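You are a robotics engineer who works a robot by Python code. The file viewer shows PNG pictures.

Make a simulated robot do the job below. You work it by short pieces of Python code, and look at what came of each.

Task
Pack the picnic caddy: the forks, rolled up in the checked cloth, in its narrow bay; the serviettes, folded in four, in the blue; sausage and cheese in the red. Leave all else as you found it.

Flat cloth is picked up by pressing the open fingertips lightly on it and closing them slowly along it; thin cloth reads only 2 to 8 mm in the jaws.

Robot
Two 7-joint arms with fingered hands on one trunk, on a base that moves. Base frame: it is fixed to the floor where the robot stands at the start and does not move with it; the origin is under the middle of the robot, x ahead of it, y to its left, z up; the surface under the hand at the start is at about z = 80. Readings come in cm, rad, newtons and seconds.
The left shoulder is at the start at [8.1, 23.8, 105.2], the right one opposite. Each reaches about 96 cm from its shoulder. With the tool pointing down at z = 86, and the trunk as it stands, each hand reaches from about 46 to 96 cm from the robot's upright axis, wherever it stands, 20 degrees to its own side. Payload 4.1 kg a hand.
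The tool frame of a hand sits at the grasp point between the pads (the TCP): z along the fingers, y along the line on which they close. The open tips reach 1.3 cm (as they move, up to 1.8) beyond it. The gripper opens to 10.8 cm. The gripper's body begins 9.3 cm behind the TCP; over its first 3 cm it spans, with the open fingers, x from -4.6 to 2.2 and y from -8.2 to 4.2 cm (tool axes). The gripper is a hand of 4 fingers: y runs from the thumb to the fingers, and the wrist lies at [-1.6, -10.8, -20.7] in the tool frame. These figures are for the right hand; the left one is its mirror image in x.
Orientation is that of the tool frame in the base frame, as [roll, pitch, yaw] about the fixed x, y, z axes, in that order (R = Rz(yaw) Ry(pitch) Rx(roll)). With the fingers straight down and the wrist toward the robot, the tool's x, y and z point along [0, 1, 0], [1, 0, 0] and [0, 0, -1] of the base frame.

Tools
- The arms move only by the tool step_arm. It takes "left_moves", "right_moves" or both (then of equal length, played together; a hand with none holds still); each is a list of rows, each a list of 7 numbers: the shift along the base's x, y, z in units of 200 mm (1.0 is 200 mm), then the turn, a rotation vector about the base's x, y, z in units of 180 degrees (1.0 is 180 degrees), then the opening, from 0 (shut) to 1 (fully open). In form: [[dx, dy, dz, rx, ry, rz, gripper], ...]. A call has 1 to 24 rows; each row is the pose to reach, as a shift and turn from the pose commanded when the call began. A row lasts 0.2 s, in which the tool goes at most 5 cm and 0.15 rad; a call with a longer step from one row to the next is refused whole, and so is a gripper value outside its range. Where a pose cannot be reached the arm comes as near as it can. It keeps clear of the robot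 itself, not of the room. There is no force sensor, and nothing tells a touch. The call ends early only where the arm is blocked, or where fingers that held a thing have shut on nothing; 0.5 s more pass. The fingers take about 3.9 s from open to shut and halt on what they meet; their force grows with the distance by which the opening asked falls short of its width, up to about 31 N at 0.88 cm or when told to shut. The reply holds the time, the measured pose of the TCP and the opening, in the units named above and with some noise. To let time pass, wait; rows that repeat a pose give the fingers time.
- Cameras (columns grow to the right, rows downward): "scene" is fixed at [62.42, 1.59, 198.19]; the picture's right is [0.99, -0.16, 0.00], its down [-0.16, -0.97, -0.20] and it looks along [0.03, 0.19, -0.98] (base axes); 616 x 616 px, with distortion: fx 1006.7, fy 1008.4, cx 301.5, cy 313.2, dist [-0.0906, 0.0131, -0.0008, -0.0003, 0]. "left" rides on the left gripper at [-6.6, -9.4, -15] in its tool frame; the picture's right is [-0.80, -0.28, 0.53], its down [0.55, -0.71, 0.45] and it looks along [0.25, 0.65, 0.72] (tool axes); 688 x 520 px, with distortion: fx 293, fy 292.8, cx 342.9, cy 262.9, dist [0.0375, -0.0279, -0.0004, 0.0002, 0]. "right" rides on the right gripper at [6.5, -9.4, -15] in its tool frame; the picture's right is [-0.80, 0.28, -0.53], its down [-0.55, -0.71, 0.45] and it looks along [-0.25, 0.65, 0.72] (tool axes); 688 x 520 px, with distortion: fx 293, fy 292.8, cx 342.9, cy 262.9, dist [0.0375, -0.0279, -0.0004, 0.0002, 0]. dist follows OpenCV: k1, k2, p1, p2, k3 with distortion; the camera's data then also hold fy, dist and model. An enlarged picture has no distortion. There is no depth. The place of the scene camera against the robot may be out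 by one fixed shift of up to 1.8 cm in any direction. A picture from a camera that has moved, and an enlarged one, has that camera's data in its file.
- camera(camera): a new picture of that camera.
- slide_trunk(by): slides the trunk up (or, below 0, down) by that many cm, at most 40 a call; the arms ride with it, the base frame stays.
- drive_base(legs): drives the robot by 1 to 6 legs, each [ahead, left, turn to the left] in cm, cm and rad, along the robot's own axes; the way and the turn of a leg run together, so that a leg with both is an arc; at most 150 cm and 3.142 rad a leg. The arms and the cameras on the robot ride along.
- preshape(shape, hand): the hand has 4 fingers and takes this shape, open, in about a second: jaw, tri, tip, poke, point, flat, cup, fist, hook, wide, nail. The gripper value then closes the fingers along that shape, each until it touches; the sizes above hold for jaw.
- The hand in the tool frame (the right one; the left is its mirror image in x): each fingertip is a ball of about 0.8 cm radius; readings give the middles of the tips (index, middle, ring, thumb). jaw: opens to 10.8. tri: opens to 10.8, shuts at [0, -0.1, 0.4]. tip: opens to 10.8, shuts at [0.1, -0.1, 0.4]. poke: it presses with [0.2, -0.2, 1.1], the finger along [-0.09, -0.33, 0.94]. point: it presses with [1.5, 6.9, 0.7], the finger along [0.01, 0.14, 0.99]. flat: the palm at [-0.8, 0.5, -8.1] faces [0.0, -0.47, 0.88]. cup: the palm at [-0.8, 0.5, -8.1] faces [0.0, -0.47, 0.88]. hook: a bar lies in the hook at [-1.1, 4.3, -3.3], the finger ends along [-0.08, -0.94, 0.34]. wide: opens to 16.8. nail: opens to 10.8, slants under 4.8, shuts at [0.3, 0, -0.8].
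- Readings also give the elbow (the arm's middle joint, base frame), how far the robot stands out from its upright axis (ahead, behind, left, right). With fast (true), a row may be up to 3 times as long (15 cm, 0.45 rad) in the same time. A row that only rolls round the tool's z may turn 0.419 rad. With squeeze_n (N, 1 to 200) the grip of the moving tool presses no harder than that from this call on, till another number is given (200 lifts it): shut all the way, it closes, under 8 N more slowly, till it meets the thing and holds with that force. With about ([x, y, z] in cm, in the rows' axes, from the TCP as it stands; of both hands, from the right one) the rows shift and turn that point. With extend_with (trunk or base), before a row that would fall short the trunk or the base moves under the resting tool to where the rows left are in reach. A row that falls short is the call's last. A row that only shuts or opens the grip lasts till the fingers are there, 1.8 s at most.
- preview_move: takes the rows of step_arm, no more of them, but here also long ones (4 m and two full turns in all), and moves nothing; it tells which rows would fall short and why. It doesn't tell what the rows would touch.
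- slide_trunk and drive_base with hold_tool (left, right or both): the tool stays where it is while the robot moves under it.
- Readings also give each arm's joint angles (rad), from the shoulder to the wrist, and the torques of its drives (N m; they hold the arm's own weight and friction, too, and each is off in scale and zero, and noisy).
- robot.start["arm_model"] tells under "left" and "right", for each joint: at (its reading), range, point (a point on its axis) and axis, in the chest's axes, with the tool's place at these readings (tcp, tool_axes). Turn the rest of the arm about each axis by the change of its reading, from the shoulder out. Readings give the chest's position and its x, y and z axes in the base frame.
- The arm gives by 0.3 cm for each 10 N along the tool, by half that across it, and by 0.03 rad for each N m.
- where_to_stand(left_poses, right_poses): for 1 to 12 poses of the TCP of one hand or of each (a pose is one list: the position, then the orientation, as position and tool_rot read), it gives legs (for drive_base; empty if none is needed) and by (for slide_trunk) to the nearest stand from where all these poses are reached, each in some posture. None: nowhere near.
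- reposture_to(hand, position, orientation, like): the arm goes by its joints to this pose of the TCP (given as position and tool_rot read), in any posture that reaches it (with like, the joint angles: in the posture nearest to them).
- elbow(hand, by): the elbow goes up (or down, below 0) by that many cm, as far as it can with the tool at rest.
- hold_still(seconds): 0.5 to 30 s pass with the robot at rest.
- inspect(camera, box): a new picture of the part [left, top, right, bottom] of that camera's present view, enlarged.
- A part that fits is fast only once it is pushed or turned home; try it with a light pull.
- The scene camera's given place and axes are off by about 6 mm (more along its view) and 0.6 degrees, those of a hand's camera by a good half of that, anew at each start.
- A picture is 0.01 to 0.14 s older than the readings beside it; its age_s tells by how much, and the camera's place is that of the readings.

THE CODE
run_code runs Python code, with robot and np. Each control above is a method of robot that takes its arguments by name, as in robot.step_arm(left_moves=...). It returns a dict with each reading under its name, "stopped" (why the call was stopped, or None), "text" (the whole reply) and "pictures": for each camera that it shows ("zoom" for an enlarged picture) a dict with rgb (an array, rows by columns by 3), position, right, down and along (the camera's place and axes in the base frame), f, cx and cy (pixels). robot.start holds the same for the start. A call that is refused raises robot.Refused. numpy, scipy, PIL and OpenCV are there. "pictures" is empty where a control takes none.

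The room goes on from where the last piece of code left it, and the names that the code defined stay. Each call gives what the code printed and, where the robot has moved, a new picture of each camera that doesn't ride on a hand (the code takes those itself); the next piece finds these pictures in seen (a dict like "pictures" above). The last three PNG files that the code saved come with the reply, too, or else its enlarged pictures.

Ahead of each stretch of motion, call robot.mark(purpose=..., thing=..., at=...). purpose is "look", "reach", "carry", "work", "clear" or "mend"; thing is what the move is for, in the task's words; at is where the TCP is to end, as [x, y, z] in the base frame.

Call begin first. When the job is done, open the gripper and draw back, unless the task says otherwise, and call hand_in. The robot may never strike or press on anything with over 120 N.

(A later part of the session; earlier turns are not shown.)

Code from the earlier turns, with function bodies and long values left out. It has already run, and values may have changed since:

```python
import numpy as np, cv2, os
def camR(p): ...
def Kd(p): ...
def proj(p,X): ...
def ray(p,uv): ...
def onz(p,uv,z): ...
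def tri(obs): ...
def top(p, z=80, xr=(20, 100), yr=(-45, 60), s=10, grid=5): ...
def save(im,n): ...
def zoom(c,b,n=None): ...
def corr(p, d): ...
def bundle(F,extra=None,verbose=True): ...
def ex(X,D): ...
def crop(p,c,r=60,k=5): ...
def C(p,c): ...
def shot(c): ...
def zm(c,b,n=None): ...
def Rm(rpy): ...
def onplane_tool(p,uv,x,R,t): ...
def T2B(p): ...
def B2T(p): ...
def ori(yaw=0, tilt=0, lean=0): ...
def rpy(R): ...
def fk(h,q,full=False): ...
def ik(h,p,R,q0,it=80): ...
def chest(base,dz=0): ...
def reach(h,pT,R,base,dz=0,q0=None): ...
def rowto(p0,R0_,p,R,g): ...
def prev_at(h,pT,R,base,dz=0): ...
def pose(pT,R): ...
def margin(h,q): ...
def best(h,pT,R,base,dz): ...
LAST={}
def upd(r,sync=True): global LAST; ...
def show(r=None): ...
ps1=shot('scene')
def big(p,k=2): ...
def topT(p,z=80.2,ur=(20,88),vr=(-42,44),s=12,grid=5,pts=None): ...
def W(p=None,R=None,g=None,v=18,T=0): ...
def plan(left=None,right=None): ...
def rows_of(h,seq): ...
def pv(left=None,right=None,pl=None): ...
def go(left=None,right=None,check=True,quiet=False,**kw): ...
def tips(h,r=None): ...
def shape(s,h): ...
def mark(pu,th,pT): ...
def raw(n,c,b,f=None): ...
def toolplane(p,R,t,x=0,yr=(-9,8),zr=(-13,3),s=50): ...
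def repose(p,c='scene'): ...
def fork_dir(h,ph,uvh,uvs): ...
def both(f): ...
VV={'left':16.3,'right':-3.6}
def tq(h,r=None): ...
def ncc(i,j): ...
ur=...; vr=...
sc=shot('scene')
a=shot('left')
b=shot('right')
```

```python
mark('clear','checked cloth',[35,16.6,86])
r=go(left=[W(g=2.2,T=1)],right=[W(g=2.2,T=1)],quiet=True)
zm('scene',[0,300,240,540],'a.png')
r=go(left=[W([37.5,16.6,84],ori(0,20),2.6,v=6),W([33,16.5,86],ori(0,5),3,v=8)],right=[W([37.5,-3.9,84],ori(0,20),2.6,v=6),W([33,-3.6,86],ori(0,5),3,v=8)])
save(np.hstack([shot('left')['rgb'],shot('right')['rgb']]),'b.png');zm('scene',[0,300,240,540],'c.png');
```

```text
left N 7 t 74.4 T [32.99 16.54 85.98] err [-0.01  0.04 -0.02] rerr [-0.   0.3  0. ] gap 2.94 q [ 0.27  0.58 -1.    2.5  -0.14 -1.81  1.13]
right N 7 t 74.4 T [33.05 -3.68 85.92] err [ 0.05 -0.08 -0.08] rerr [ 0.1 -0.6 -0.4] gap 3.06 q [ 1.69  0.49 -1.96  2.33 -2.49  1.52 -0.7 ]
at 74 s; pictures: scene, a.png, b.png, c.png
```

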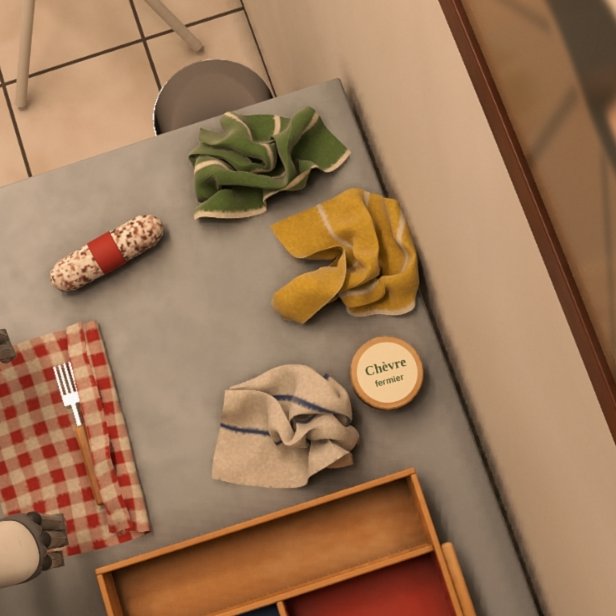

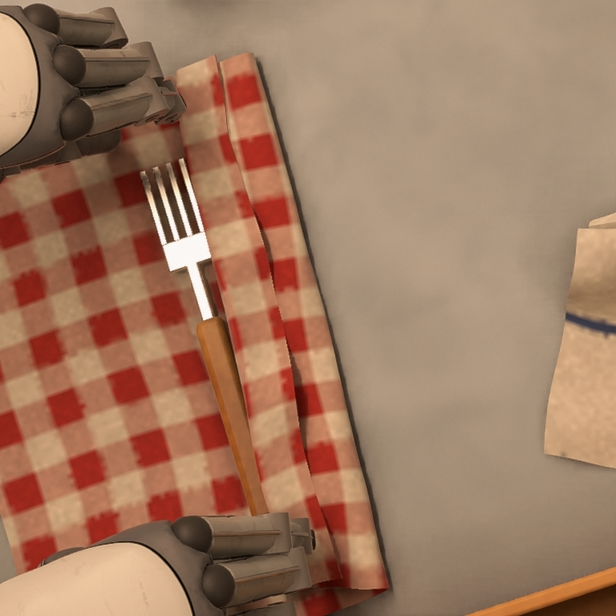

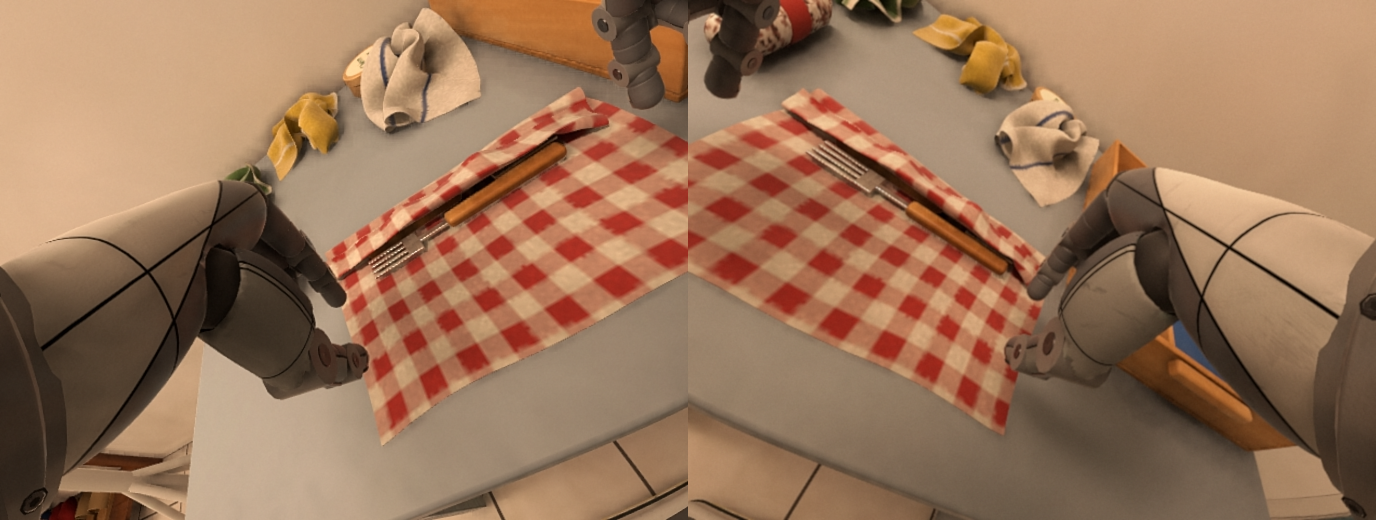

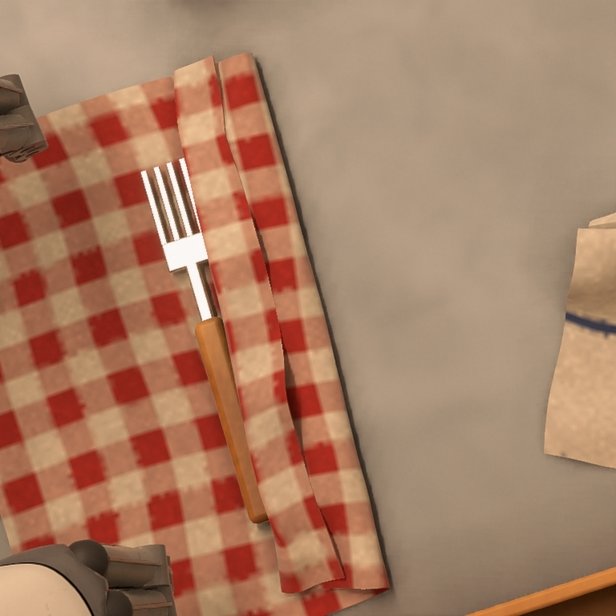

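```python
za=zm('left',[310,70,630,310],'a.png');zb=zm('right',[70,70,390,310],'b.png');zs_=zm('scene',[20,305,260,545])
save(topT(zs_,z=81.8,ur=(34,48),vr=(-9,21),s=40,grid=1),'c.png')
```

```text
at 74 s; pictures: a.png, b.png, c.png
```

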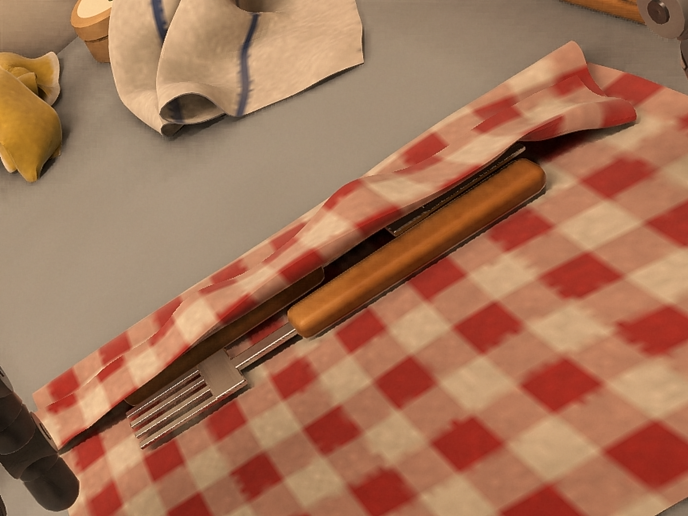

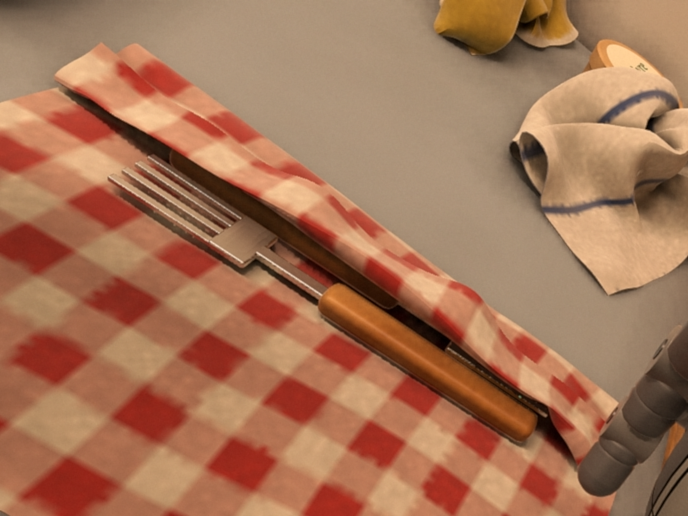

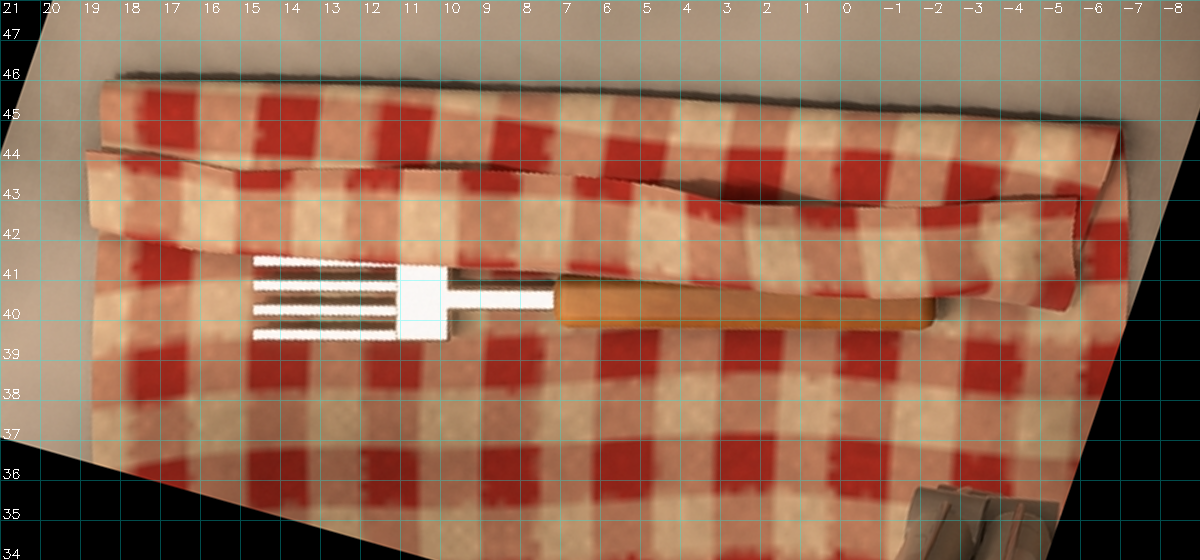

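```python
def feat(im):
    f=im.astype(np.float32)+8;L=np.log(f)
    return np.dstack([L.mean(2),2*(L[...,0]-L[...,1])])
def sweep(views,ur,vr,zs,s=15,win=0.45,pairs=None):
    sg=win*s;cost=[]
    pairs=pairs or [(i,j) for i in range(len(views)) for j in range(i)]
    for z in zs:
        fs=[]
        for p in views:
            f=feat(topT(p,z,ur,vr,s,0));f=cv2.GaussianBlur(f,(0,0),0.06*s);f=f-cv2.GaussianBlur(f,(0,0),sg*1.2);fs.append(f)
        n=[cv2.GaussianBlur((f*f).sum(2),(0,0),sg) for f in fs]
        cost.append(np.mean([cv2.GaussianBlur((fs[i]*fs[j]).sum(2),(0,0),sg)/np.sqrt(n[i]*n[j]+1e-7) for i,j in pairs],0))
    cost=np.array(cost);return np.array(zs)[cost.argmax(0)],cost.max(0)
import matplotlib;matplotlib.use('Agg');import matplotlib.pyplot as plt
def hplot(H,Q,ur,vr,name,lo=80,hi=84,bg=None,qmin=.4):
    fig,ax=plt.subplots(2 if bg is not None else 1,1,figsize=(13,11),squeeze=False)
    m=ax[0,0].imshow(np.where(Q>qmin,H,np.nan),extent=[vr[1],vr[0],ur[0],ur[1]],vmin=lo,vmax=hi,cmap='turbo');fig.colorbar(m,ax=ax[:,0].tolist())
    if bg is not None: ax[1,0].imshow(bg,extent=[vr[1],vr[0],ur[0],ur[1]])
    fig.savefig(name,dpi=90,bbox_inches='tight');plt.close(fig)
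ur,vr=(36,48),(-8,20)
H,Q=sweep([za,zb,zs_],ur,vr,np.arange(80,84,.08))
hplot(H,Q,ur,vr,'a.png',bg=topT(zs_,81.8,ur,vr,30,0))
```

```text
Traceback (most recent call last):
  File "code43", line 15, in <module>
    import matplotlib;matplotlib.use('Agg');import matplotlib.pyplot as plt
    ^^^^^^^^^^^^^^^^^
ModuleNotFoundError: No module named 'matplotlib'
at 74 s; pictures: none, as the robot has not moved
```

```python
def hplot(H,Q,ur,vr,name,lo=80,hi=84,bg=None,qmin=.4,s=35):
    w,h=int((vr[1]-vr[0])*s),int((ur[1]-ur[0])*s)
    c=cv2.applyColorMap(np.uint8(np.clip((H-lo)/(hi-lo),0,1)*255),cv2.COLORMAP_TURBO)[...,::-1].copy();c[Q<qmin]=0
    c=cv2.resize(c,(w,h),interpolation=cv2.INTER_NEAREST)
    for x in range(int(ur[0])+1,int(ur[1]),2): cv2.putText(c,str(x),(2,int((ur[1]-x)*s)+4),0,.45,(255,255,255),1)
    for y in range(int(vr[0])+1,int(vr[1]),2): cv2.putText(c,str(y),(int((vr[1]-y)*s)-6,12),0,.45,(255,255,255),1)
    bar=cv2.applyColorMap(np.uint8(np.tile(np.linspace(0,255,w),(22,1))),cv2.COLORMAP_TURBO)[...,::-1].copy()
    for k in range(9): cv2.putText(bar,'%.1f'%(lo+(hi-lo)*k/8),(min(w-36,int(w*k/8)),16),0,.45,(255,255,255),1)
    L=[c,bar]
    if bg is not None: L.append(cv2.resize(bg,(w,h)))
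    save(np.vstack(L),name)
ur,vr=(36,48),(-8,20)
H,Q=sweep([za,zb,zs_],ur,vr,np.arange(80,84,.08))
hplot(H,Q,ur,vr,'a.png',bg=topT(zs_,81.8,ur,vr,35,1))
us=np.arange(46,39,-.5);print('u   ',us)
for v in range(18,-7,-2): print(v,np.array([H[int((48-u)*15),int((20-v)*15)]-80 for u in us]).round(1))
```

```text
u    [46.  45.5 45.  44.5 44.  43.5 43.  42.5 42.  41.5 41.  40.5 40.  39.5]
18 [1.2 1.1 1.4 1.4 1.4 1.3 1.3 1.5 1.8 0.2 0.2 0.2 0.2 0.1]
16 [1.2 1.2 1.4 1.6 1.7 3.9 1.3 1.4 1.3 3.2 3.2 0.2 0.2 0.4]
14 [1.2 1.1 1.3 1.5 1.6 1.7 1.7 1.6 2.8 3.4 3.3 3.4 3.4 3.4]
12 [1.4 2.2 2.6 1.8 1.8 1.7 1.6 1.7 3.  3.1 3.2 3.7 3.6 3.6]
10 [1.4 1.4 0.2 3.3 3.5 2.  2.  2.2 2.4 3.4 3.5 3.7 3.7 3.6]
8 [1.5 1.4 1.4 1.4 1.7 1.8 1.8 2.  2.2 3.8 3.7 3.8 2.6 0. ]
6 [1.6 1.8 1.6 1.6 1.8 2.  0.6 3.7 3.6 2.3 2.3 1.4 1.2 0. ]
4 [1.6 2.1 0.  0.2 0.6 3.8 3.9 2.3 2.5 2.6 2.6 1.7 2.6 0.5]
2 [1.  2.  1.8 0.  0.  0.  0.2 2.2 2.4 2.4 2.3 2.2 0.7 0.3]
0 [1.4 1.8 1.7 1.6 1.5 1.7 2.  2.1 2.1 2.2 3.8 3.7 0.1 0.1]
-2 [1.3 1.4 1.8 1.6 1.7 1.8 1.8 1.8 1.7 1.8 3.6 0.3 0.4 0.4]
-4 [1.2 1.2 0.3 3.8 1.4 1.4 1.4 1.4 1.4 1.6 1.6 1.8 0.2 0.2]
-6 [0.  3.6 3.6 0.9 0.9 0.8 0.8 0.8 0.6 0.3 0.2 0.2 0.2 0.2]
at 74 s; pictures: a.png
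```

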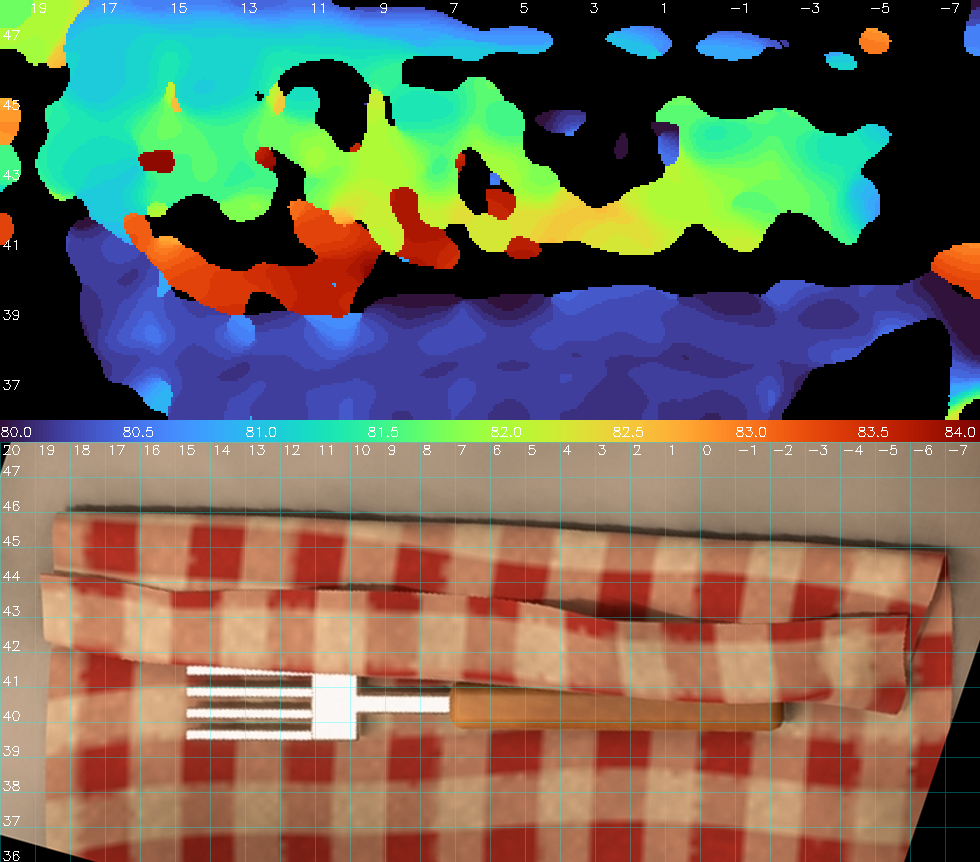

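```python
mark('mend','checked cloth',[42.3,3,83.0])
r=go(left=[W([38,20,87],ori(-15,-3)),W([41,19,87],ori(-20,-8))],right=[W([40.5,2,86.5],ori(6,-10),3),W([42.3,3,85],ori(8,-12),v=8)])
r=go(right=[W([42.3,3,83.0],v=3)])
print(tips('right')[[0,3]])
zb=zm('right',[220,200,460,380],'a.png');za=zm('left',[380,100,688,330],'b.png')
```

```text
left N 6 t 76.1 T [40.98 19.06 86.99] err [-0.02  0.06 -0.01] rerr [ 0.2  0.5 -0.1] gap 2.94 q [ 0.49  0.73 -0.74  2.33  0.58 -1.63  0.82]
right N 6 t 76.1 T [42.28  2.95 84.93] err [-0.02 -0.05 -0.07] rerr [ 0.1 -0.5 -0.6] gap 3.06 q [ 1.76  0.52 -1.96  1.81 -2.02  0.9  -1.38]
right N 5 t 78.2 T [42.29  3.03 83.05] err [-0.01  0.03  0.05] rerr [-0.  -0.5 -0.1] gap 3.06 q [ 1.73  0.5  -1.97  1.78 -2.06  0.89 -1.37]
[[44.38  3.31 82.23]
 [39.97  2.61 83.19]]
at 78 s; pictures: scene, a.png, b.png
```

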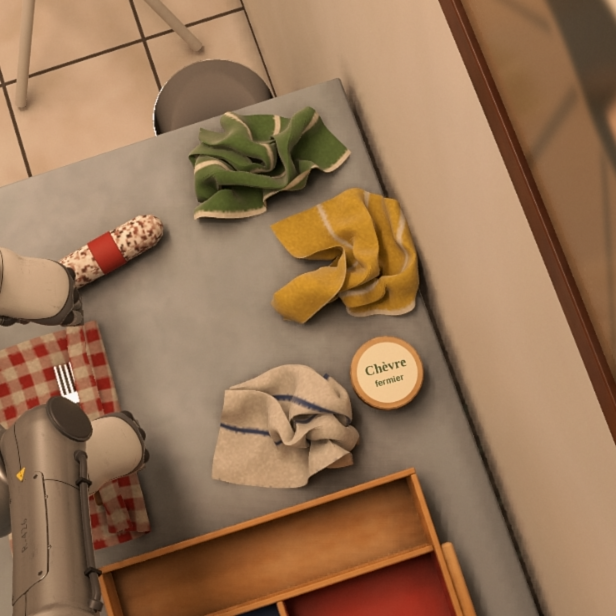

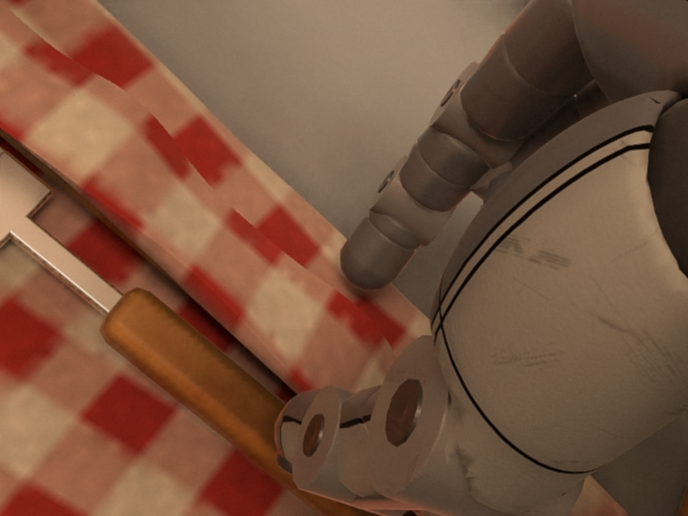

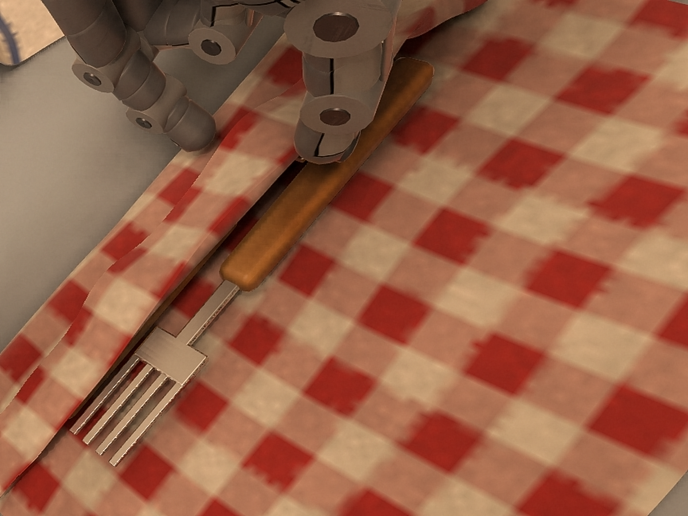

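```python
r=go(right=[W([41.7,2.9,83.0],g=1.6,T=1.0),W([41.0,2.8,83.2],g=0.3,T=1.0),W(g=0,T=.4)])
print(tips('right')[[0,3]])
zb=zm('right',[220,200,460,380],'a.png');za=zm('left',[380,100,688,330],'b.png')
```

```text
right N 13 t 81.6 T [40.95  2.8  83.23] err [-0.05  0.    0.03] rerr [-0.  -0.5 -0.1] gap 0.51 q [ 1.73  0.5  -1.96  1.83 -2.08  0.92 -1.32]
[[41.65  3.06 82.75]
 [40.47  2.97 83.09]]
at 82 s; pictures: scene, a.png, b.png
```

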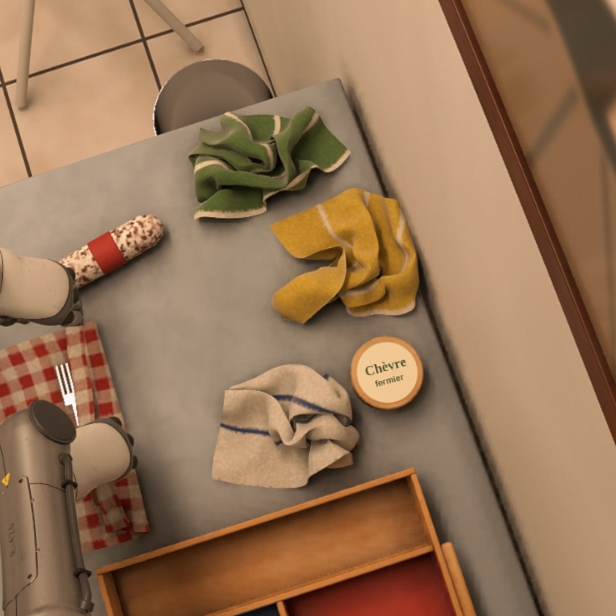

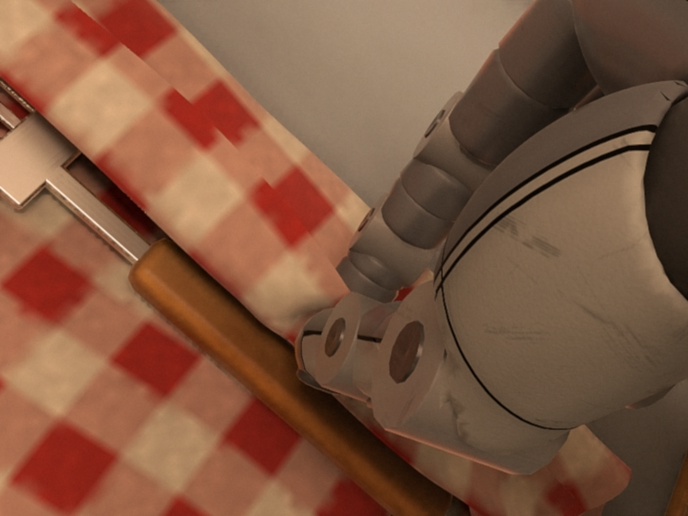

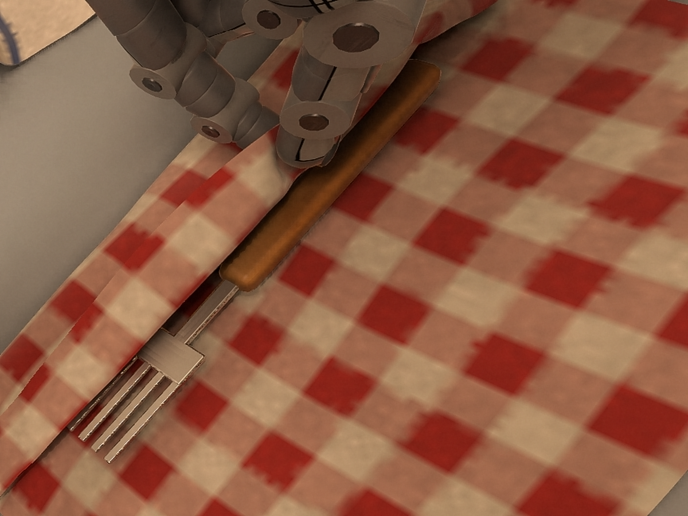

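```python
r=go(right=[W([40.2,2.8,84.4],ori(8,0),v=4),W([38.3,2.8,83.6],ori(8,18),v=4)])
zb=zm('right',[120,130,460,390],'a.png');za=zm('left',[330,100,688,370],'b.png')
```

```text
right N 6 t 84.1 T [38.31  2.84 83.7 ] err [0.01 0.04 0.1 ] rerr [ 0.2 -0.5 -0.4] gap 0.42 q [ 1.64  0.34 -1.99  2.17 -2.73  1.6  -0.76]
at 85 s; pictures: scene, a.png, b.png
```

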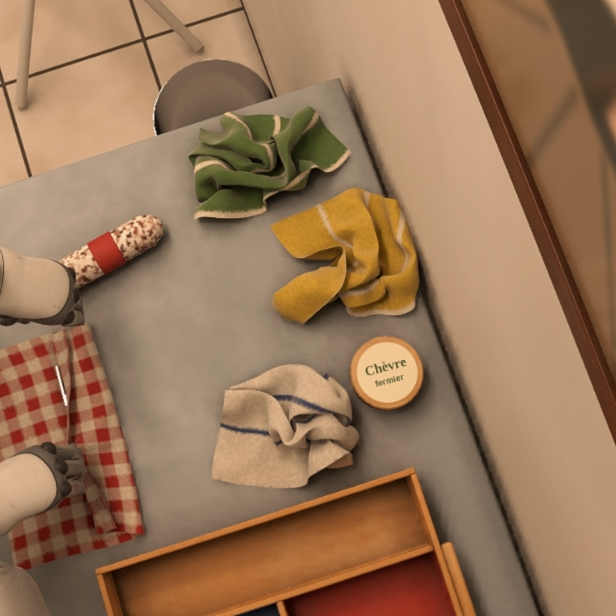

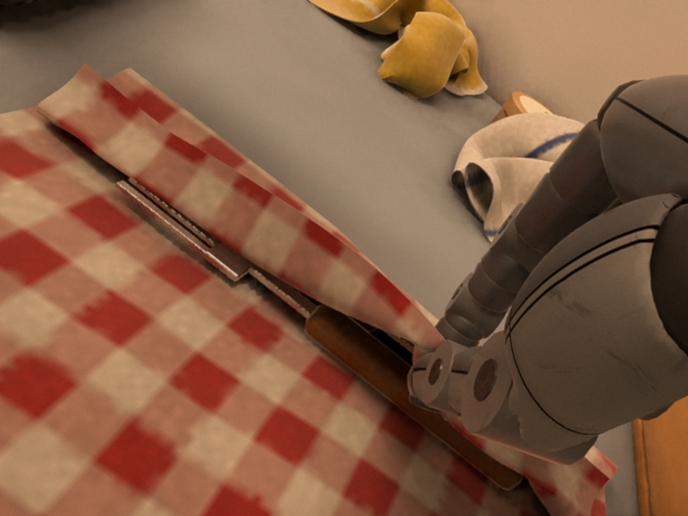

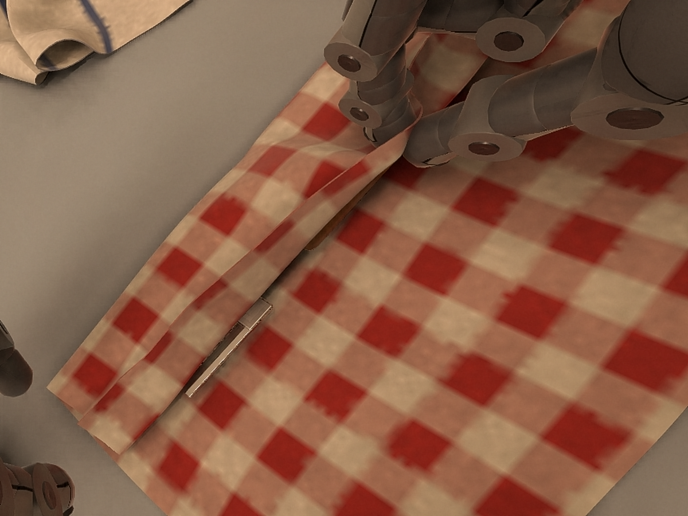

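```python
zs_=zm('scene',[0,305,200,505],'a.png')
def triT(*obs):
    Xp,e=tri(obs);return B2T(Xp).round(2),e
print('hem corner',triT((zb,(85,65)),(za,(80,425))))
print('hinge corner',triT((zb,(37,105)),(za,(123,457))))
print('fold corner',triT((zb,(128,68)),(za,(47,388))))
def curve3(p1,pts1,p2,poly2):
    # for points of a curve in view 1, find the crossing with the same curve in view 2
    poly=np.array(poly2,float);dense=np.vstack([np.linspace(a,b,40) for a,b in zip(poly[:-1],poly[1:])])
    R2=ray(p2,dense);o2=np.array(p2['position']);o1=np.array(p1['position']);out=[]
    for uv in pts1:
        v=ray(p1,uv)[0];n=np.cross(v,o2-o1);n/=np.linalg.norm(n);i=np.abs(R2@n).argmin()
        out.append(triT((p1,uv),(p2,dense[i])))
    return out
save(topT(zs_,z=82.5,ur=(34,48),vr=(-9,21),s=40,grid=1),'b.png')
```

```text
hem corner (array([41.73, 18.56, 82.38]), [0.05, 0.05])
hinge corner (array([39.95, 18.45, 81.21]), [0.03, 0.03])
fold corner (array([44.32, 18.56, 81.73]), [0.13, 0.13])
at 87 s; pictures: a.png, b.png
```

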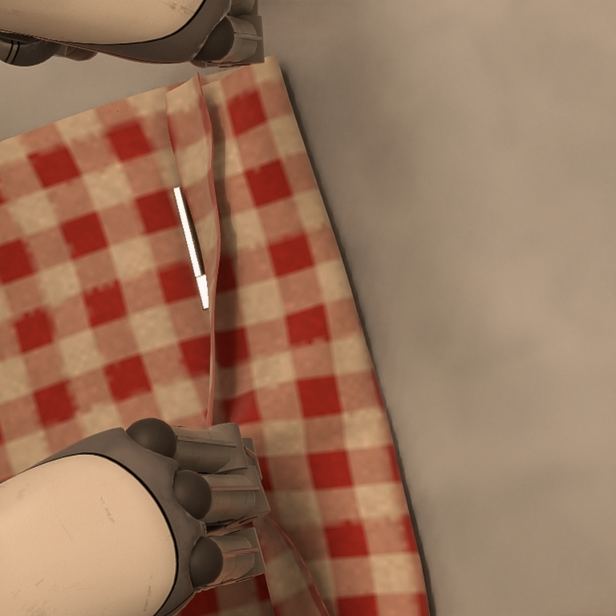

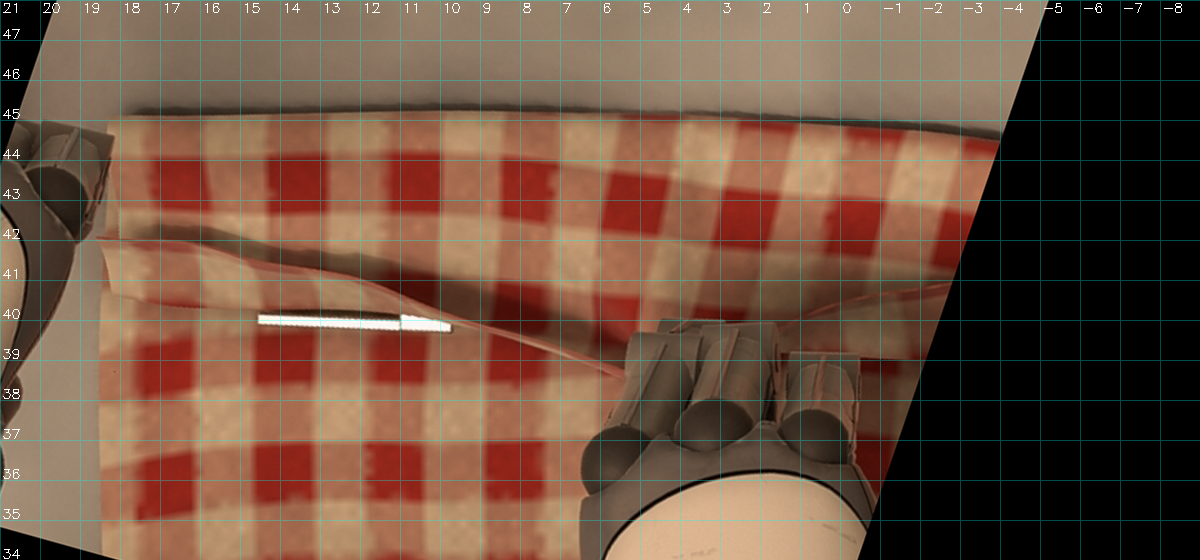

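```python
def tcp_for(tipT,R,off): return np.array(tipT,float)-B2T(R@np.array(off))
offL=LAST['left_fingertips'][0];Rl_=ori(-25,-6)
mark('mend','checked cloth',tcp_for([38,14.5,81.7],Rl_,offL))
r=go(left=[W(tcp_for([43.3,15,85],Rl_,offL),Rl_,v=10),W(tcp_for([43.1,14.5,82.85],Rl_,offL),v=5),W(tcp_for([41,14.5,82.85],Rl_,offL),v=4),W(tcp_for([39.2,14.5,82.4],Rl_,offL),v=4),W(tcp_for([38.2,14.5,81.7],Rl_,offL),v=4)])
print(tips('left')[[0,3]])
zb=zm('right',[120,130,460,390],'a.png');za=zm('left',[300,100,688,390],'b.png');zs_=zm('scene',[0,310,240,550],'c.png')
```

```text
left N 12 t 90.2 T [36.28 15.49 82.27] err [ 0.02  0.06 -0.01] rerr [ 0.2  0.4 -0.1] gap 2.94 q [ 0.39  0.69 -0.9   2.37  0.37 -1.54  0.81]
[[38.21 14.56 81.68]
 [34.22 16.55 82.23]]
at 91 s; pictures: scene, a.png, b.png, c.png
```

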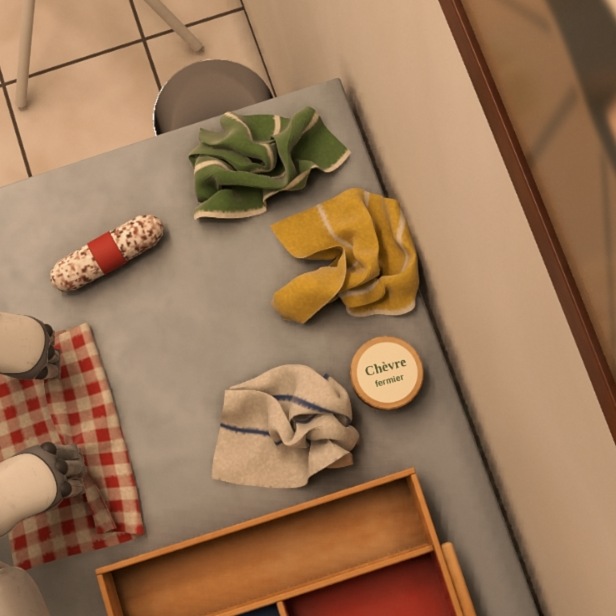

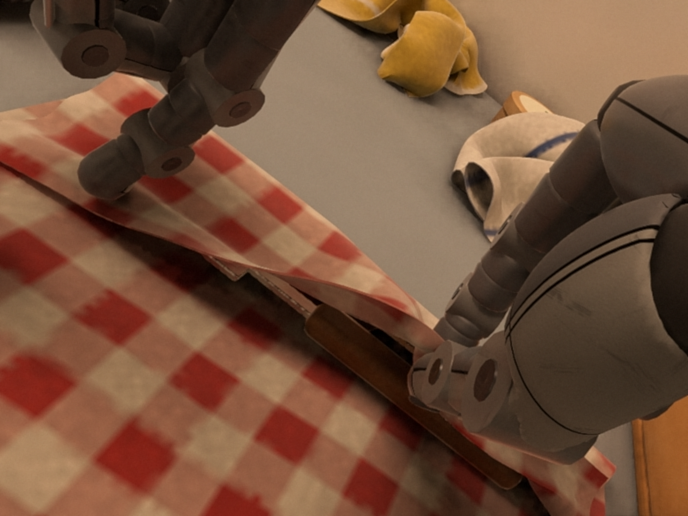

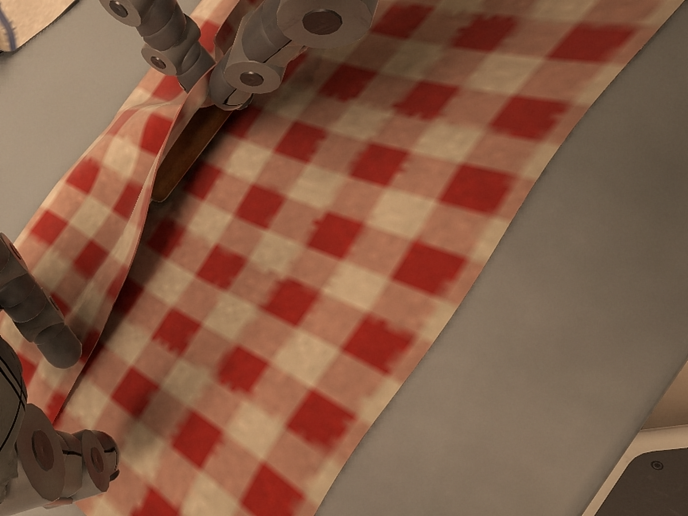

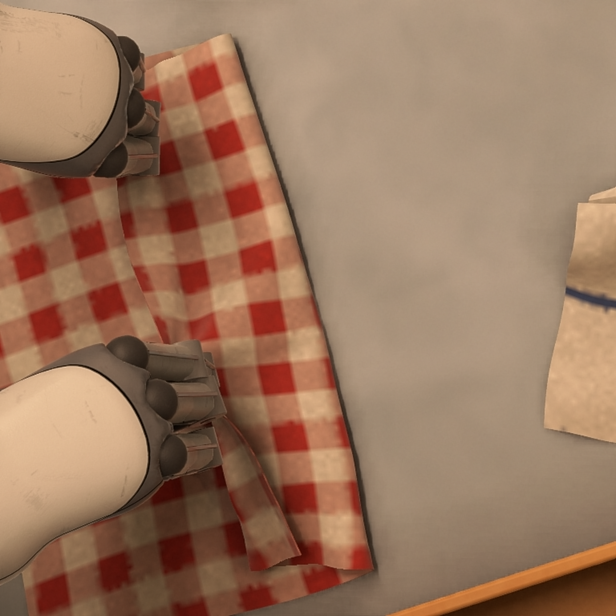

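```python
r=go(right=[W([37.0,2.6,83.3],ori(6,0),2.8,T=1.2)])
print(tips('right')[[0,3]])
zb=zm('right',[120,130,460,390],'a.png');za=zm('left',[380,60,620,240],'b.png');zs_=zm('scene',[0,380,200,580],'c.png')
```

```text
right N 7 t 95.3 T [37.01  2.63 83.38] err [0.01 0.03 0.08] rerr [ 0.  -0.5 -0.5] gap 2.64 q [ 1.69  0.44 -1.92  2.08 -2.41  1.26 -0.94]
[[39.06  2.82 82.99]
 [34.85  2.31 83.06]]
at 95 s; pictures: scene, a.png, b.png, c.png
```

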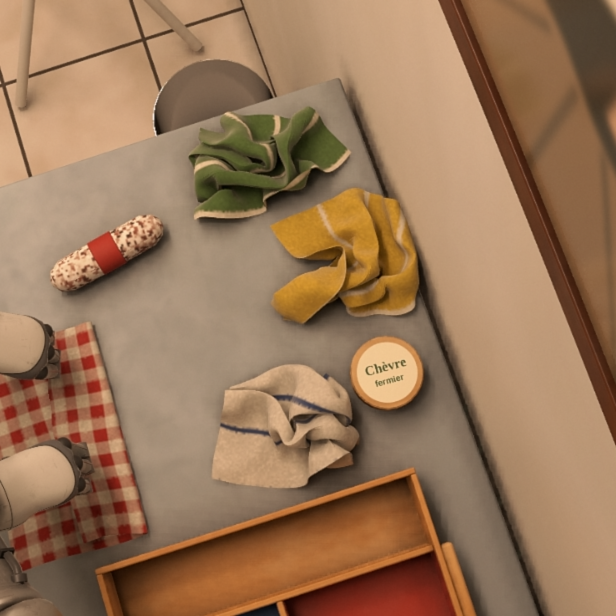

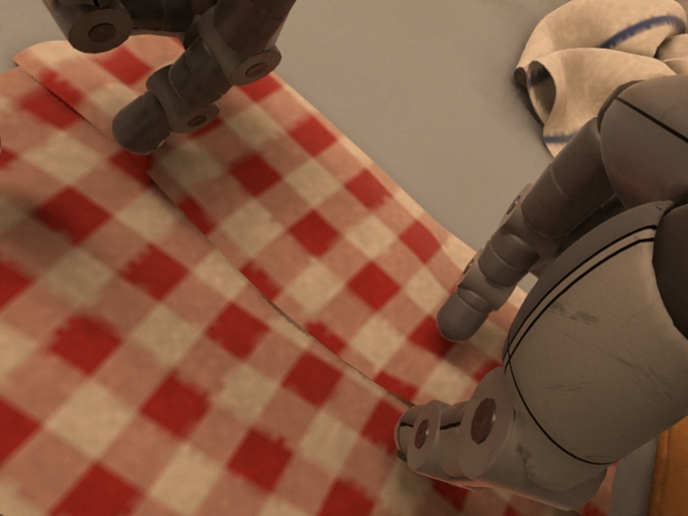

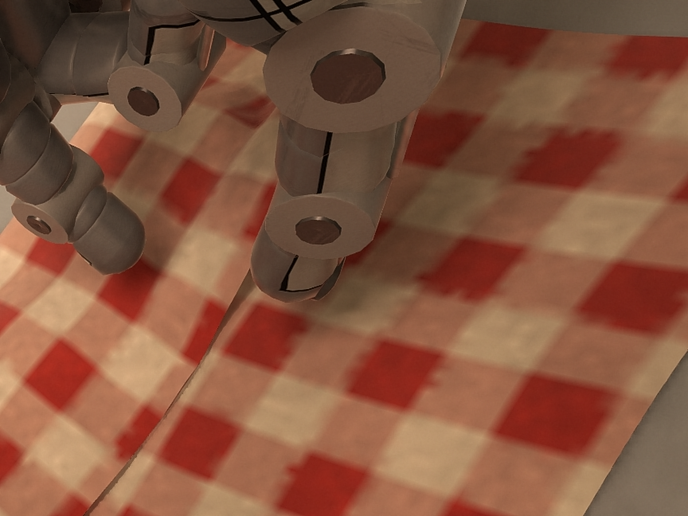

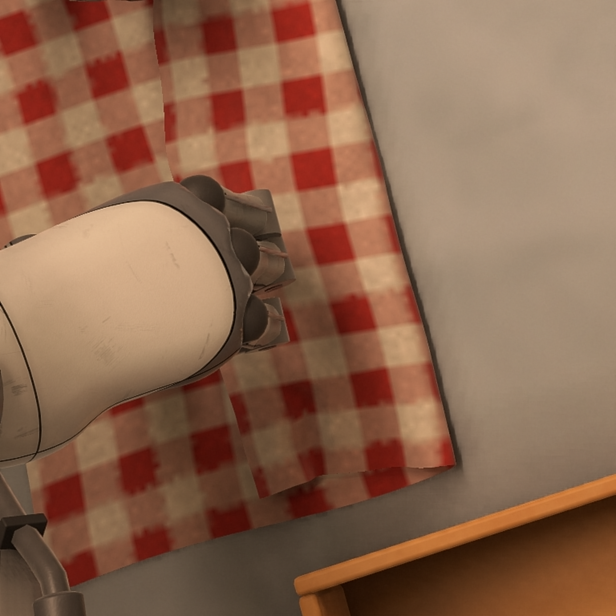

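```python
mark('reach','checked cloth',[39.5,17,85])
r=go(left=[W([37,16.2,84.3],ori(-15,-3),v=8),W([39.5,17,85],ori(0,0),3,v=8)],right=[W([37.5,1.5,84.8],ori(4,0),v=8),W([39.5,-4.2,85],ori(0,0),3,v=8)])
za=zm('left',[300,130,688,420],'a.png');zb=zm('right',[0,130,390,420],'b.png');zs_=zm('scene',[0,310,270,580])
save(topT(zs_,z=81.2,ur=(27,48),vr=(-9,21),s=40,grid=1),'c.png')
```

```text
left N 7 t 97.1 T [39.52 17.04 85.01] err [0.02 0.04 0.01] rerr [ 0.   0.4 -0.1] gap 2.94 q [ 0.38  0.58 -0.86  2.34  0.11 -1.75  1.09]
right N 7 t 97.1 T [39.49 -4.27 85.02] err [-0.01 -0.07  0.02] rerr [ 0.2 -0.2 -0.3] gap 2.91 q [ 1.71  0.62 -1.97  2.13 -2.41  1.21 -0.94]
at 97 s; pictures: scene, a.png, b.png, c.png
```

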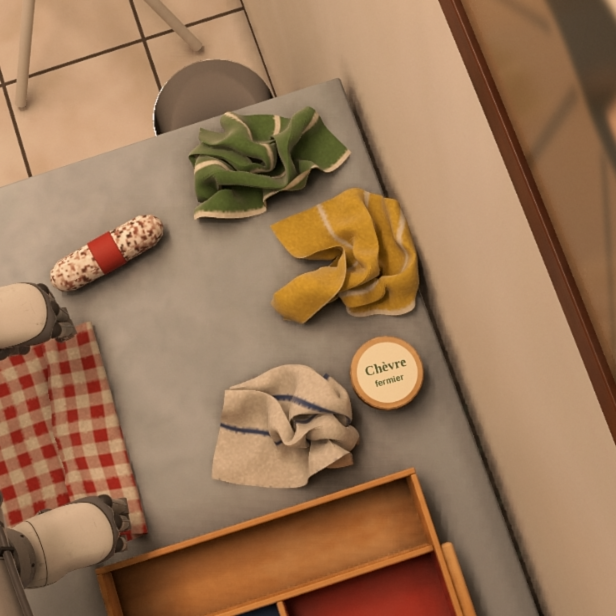

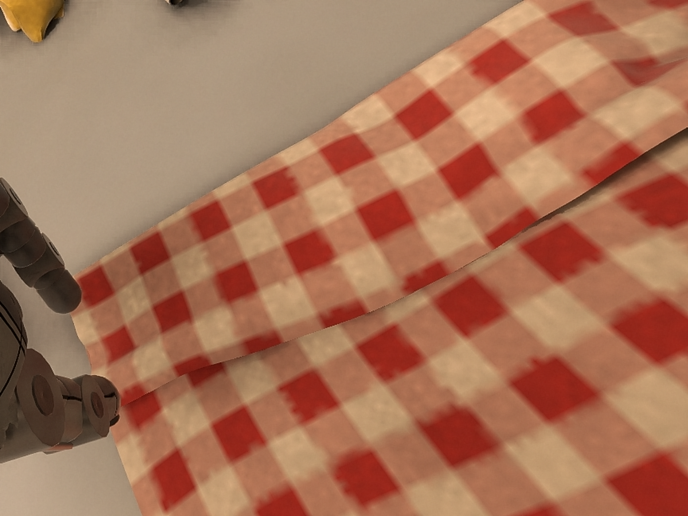

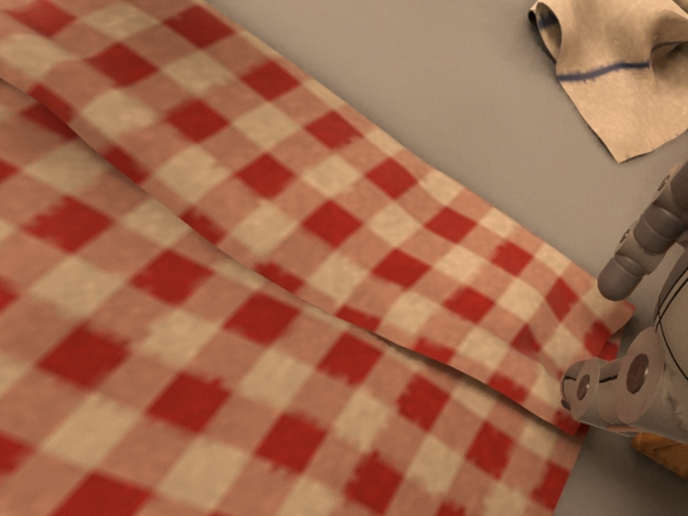

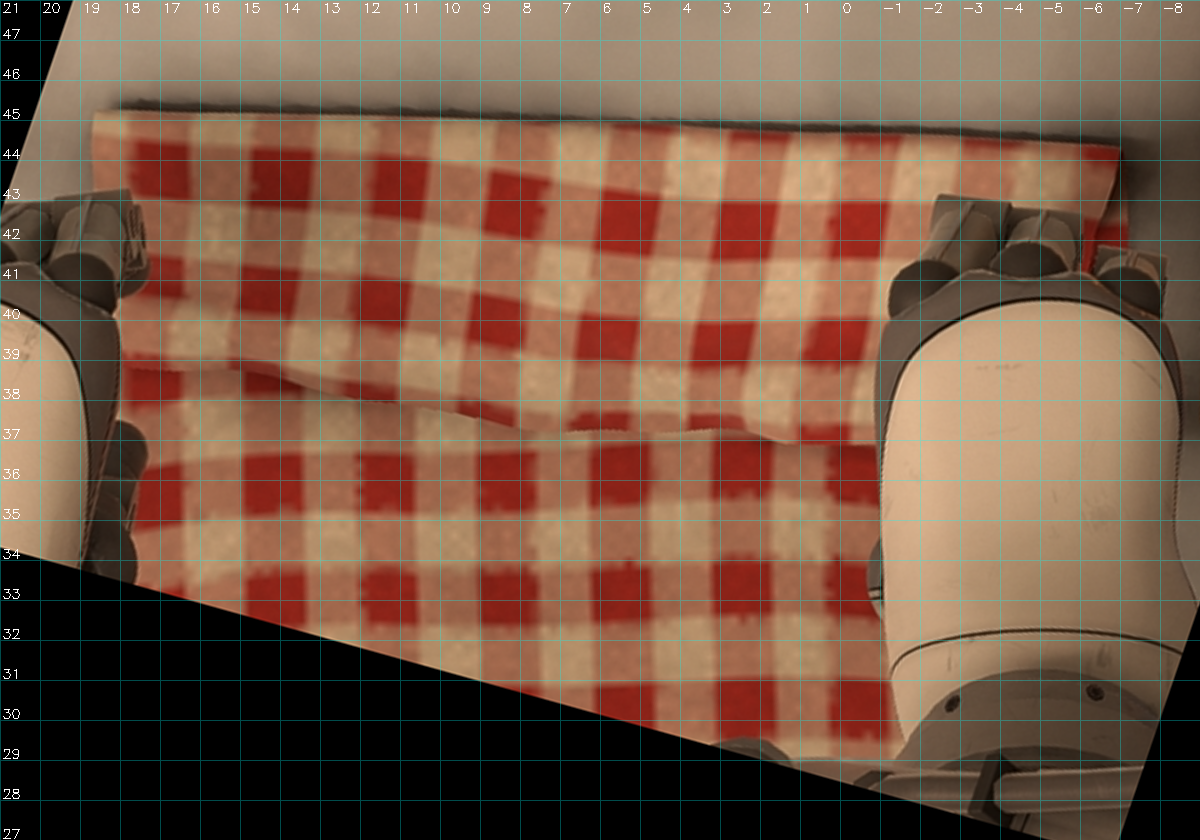

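```python
mark('mend','checked cloth',[41.7,16.8,81.35])
t0={h:tq(h) for h in VV}
r=go(left=[W([41.7,16.8,83],v=6),W([41.7,16.8,81.35],v=3)],right=[W([39.95,-4.2,83],v=6),W([39.95,-4.2,81.33],v=3)])
for h in VV: print(tips(h)[[0,3]],tq(h)-t0[h])
za=zm('left',[270,210,500,400],'a.png');zb=zm('right',[200,210,430,400],'b.png')
```

```text
left N 7 t 98.8 T [41.74 16.86 81.39] err [0.04 0.06 0.04] rerr [ 0.   0.3 -0.1] gap 2.94 q [ 0.37  0.58 -0.88  2.22  0.09 -1.62  1.09]
right N 7 t 98.8 T [39.9  -4.2  81.44] err [-0.05 -0.    0.11] rerr [ 0.1 -0.2 -0.3] gap 2.91 q [ 1.64  0.58 -1.99  2.08 -2.48  1.2  -0.93]
[[43.94 16.83 81.03]
 [39.45 16.95 81.1 ]] [ 0.59  0.66  0.25  0.59 -0.01  0.17  0.01]
[[42.06 -4.   81.07]
 [37.61 -4.35 81.12]] [ 0.15 -1.69 -0.84  0.18 -0.17  0.01  0.02]
at 99 s; pictures: scene, a.png, b.png
```

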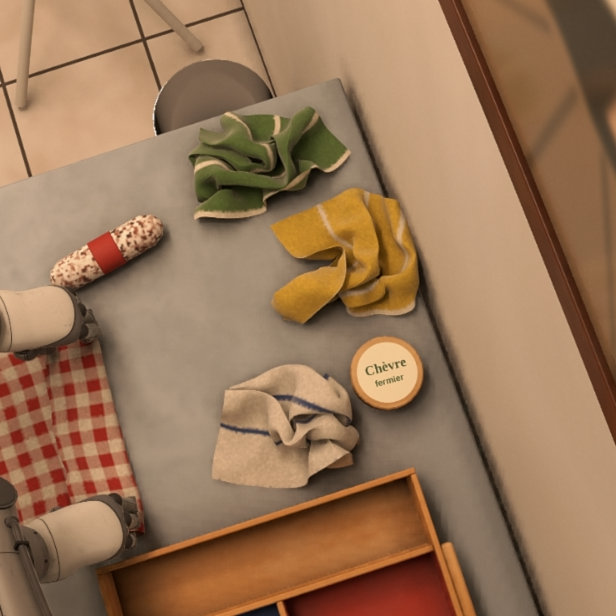

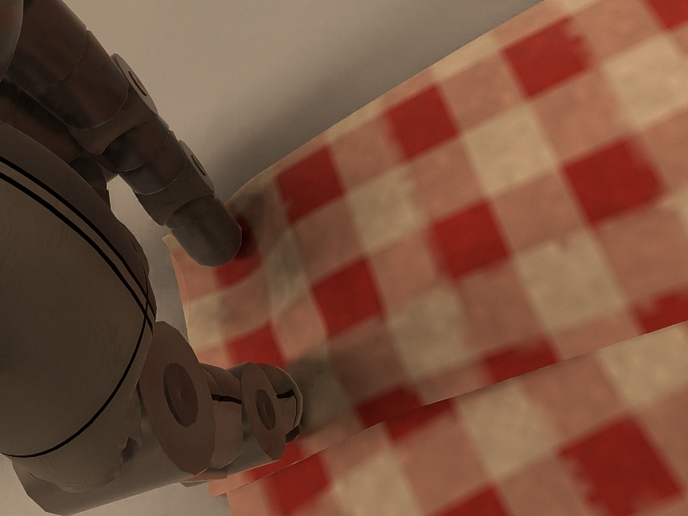

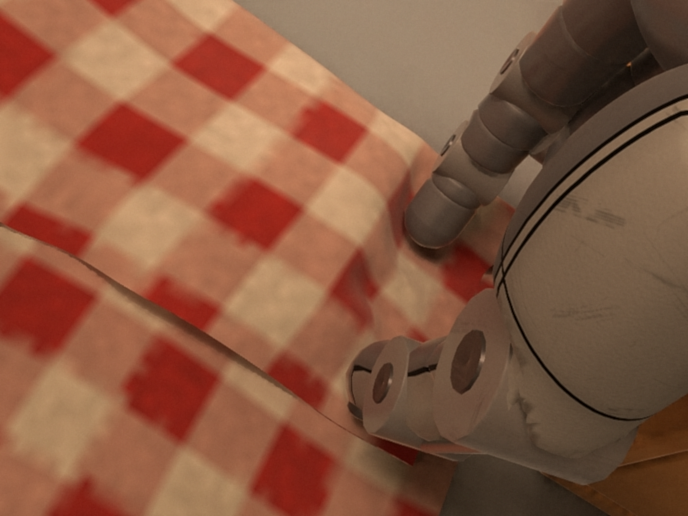

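```python
r=go(left=[W([41.8,16.8,81.3],ori(0,2),2.8,T=.3),W([43.0,16.8,81.3],ori(0,3),0.3,T=2.2),W(g=0,T=0.5)],right=[W([40.05,-4.2,81.28],ori(0,2),2.8,T=.3),W([41.25,-4.2,81.25],ori(0,3),0.3,T=2.2),W(g=0,T=0.5)])
za=zm('left',[270,170,600,420],'a.png');zb=zm('right',[100,170,430,420],'b.png')
```

```text
left N 16 t 103.0 T [42.99 16.81 81.32] err [-0.01  0.01  0.02] rerr [ 0.   0.6 -0.2] gap 0.27 q [ 0.37  0.57 -0.89  2.19  0.04 -1.58  1.09]
right N 16 t 103.0 T [41.21 -4.23 81.3 ] err [-0.04 -0.03  0.05] rerr [ 0.2 -0.4 -0.3] gap 0.3 q [ 1.63  0.57 -2.    2.07 -2.53  1.24 -0.9 ]
at 103 s; pictures: scene, a.png, b.png
```

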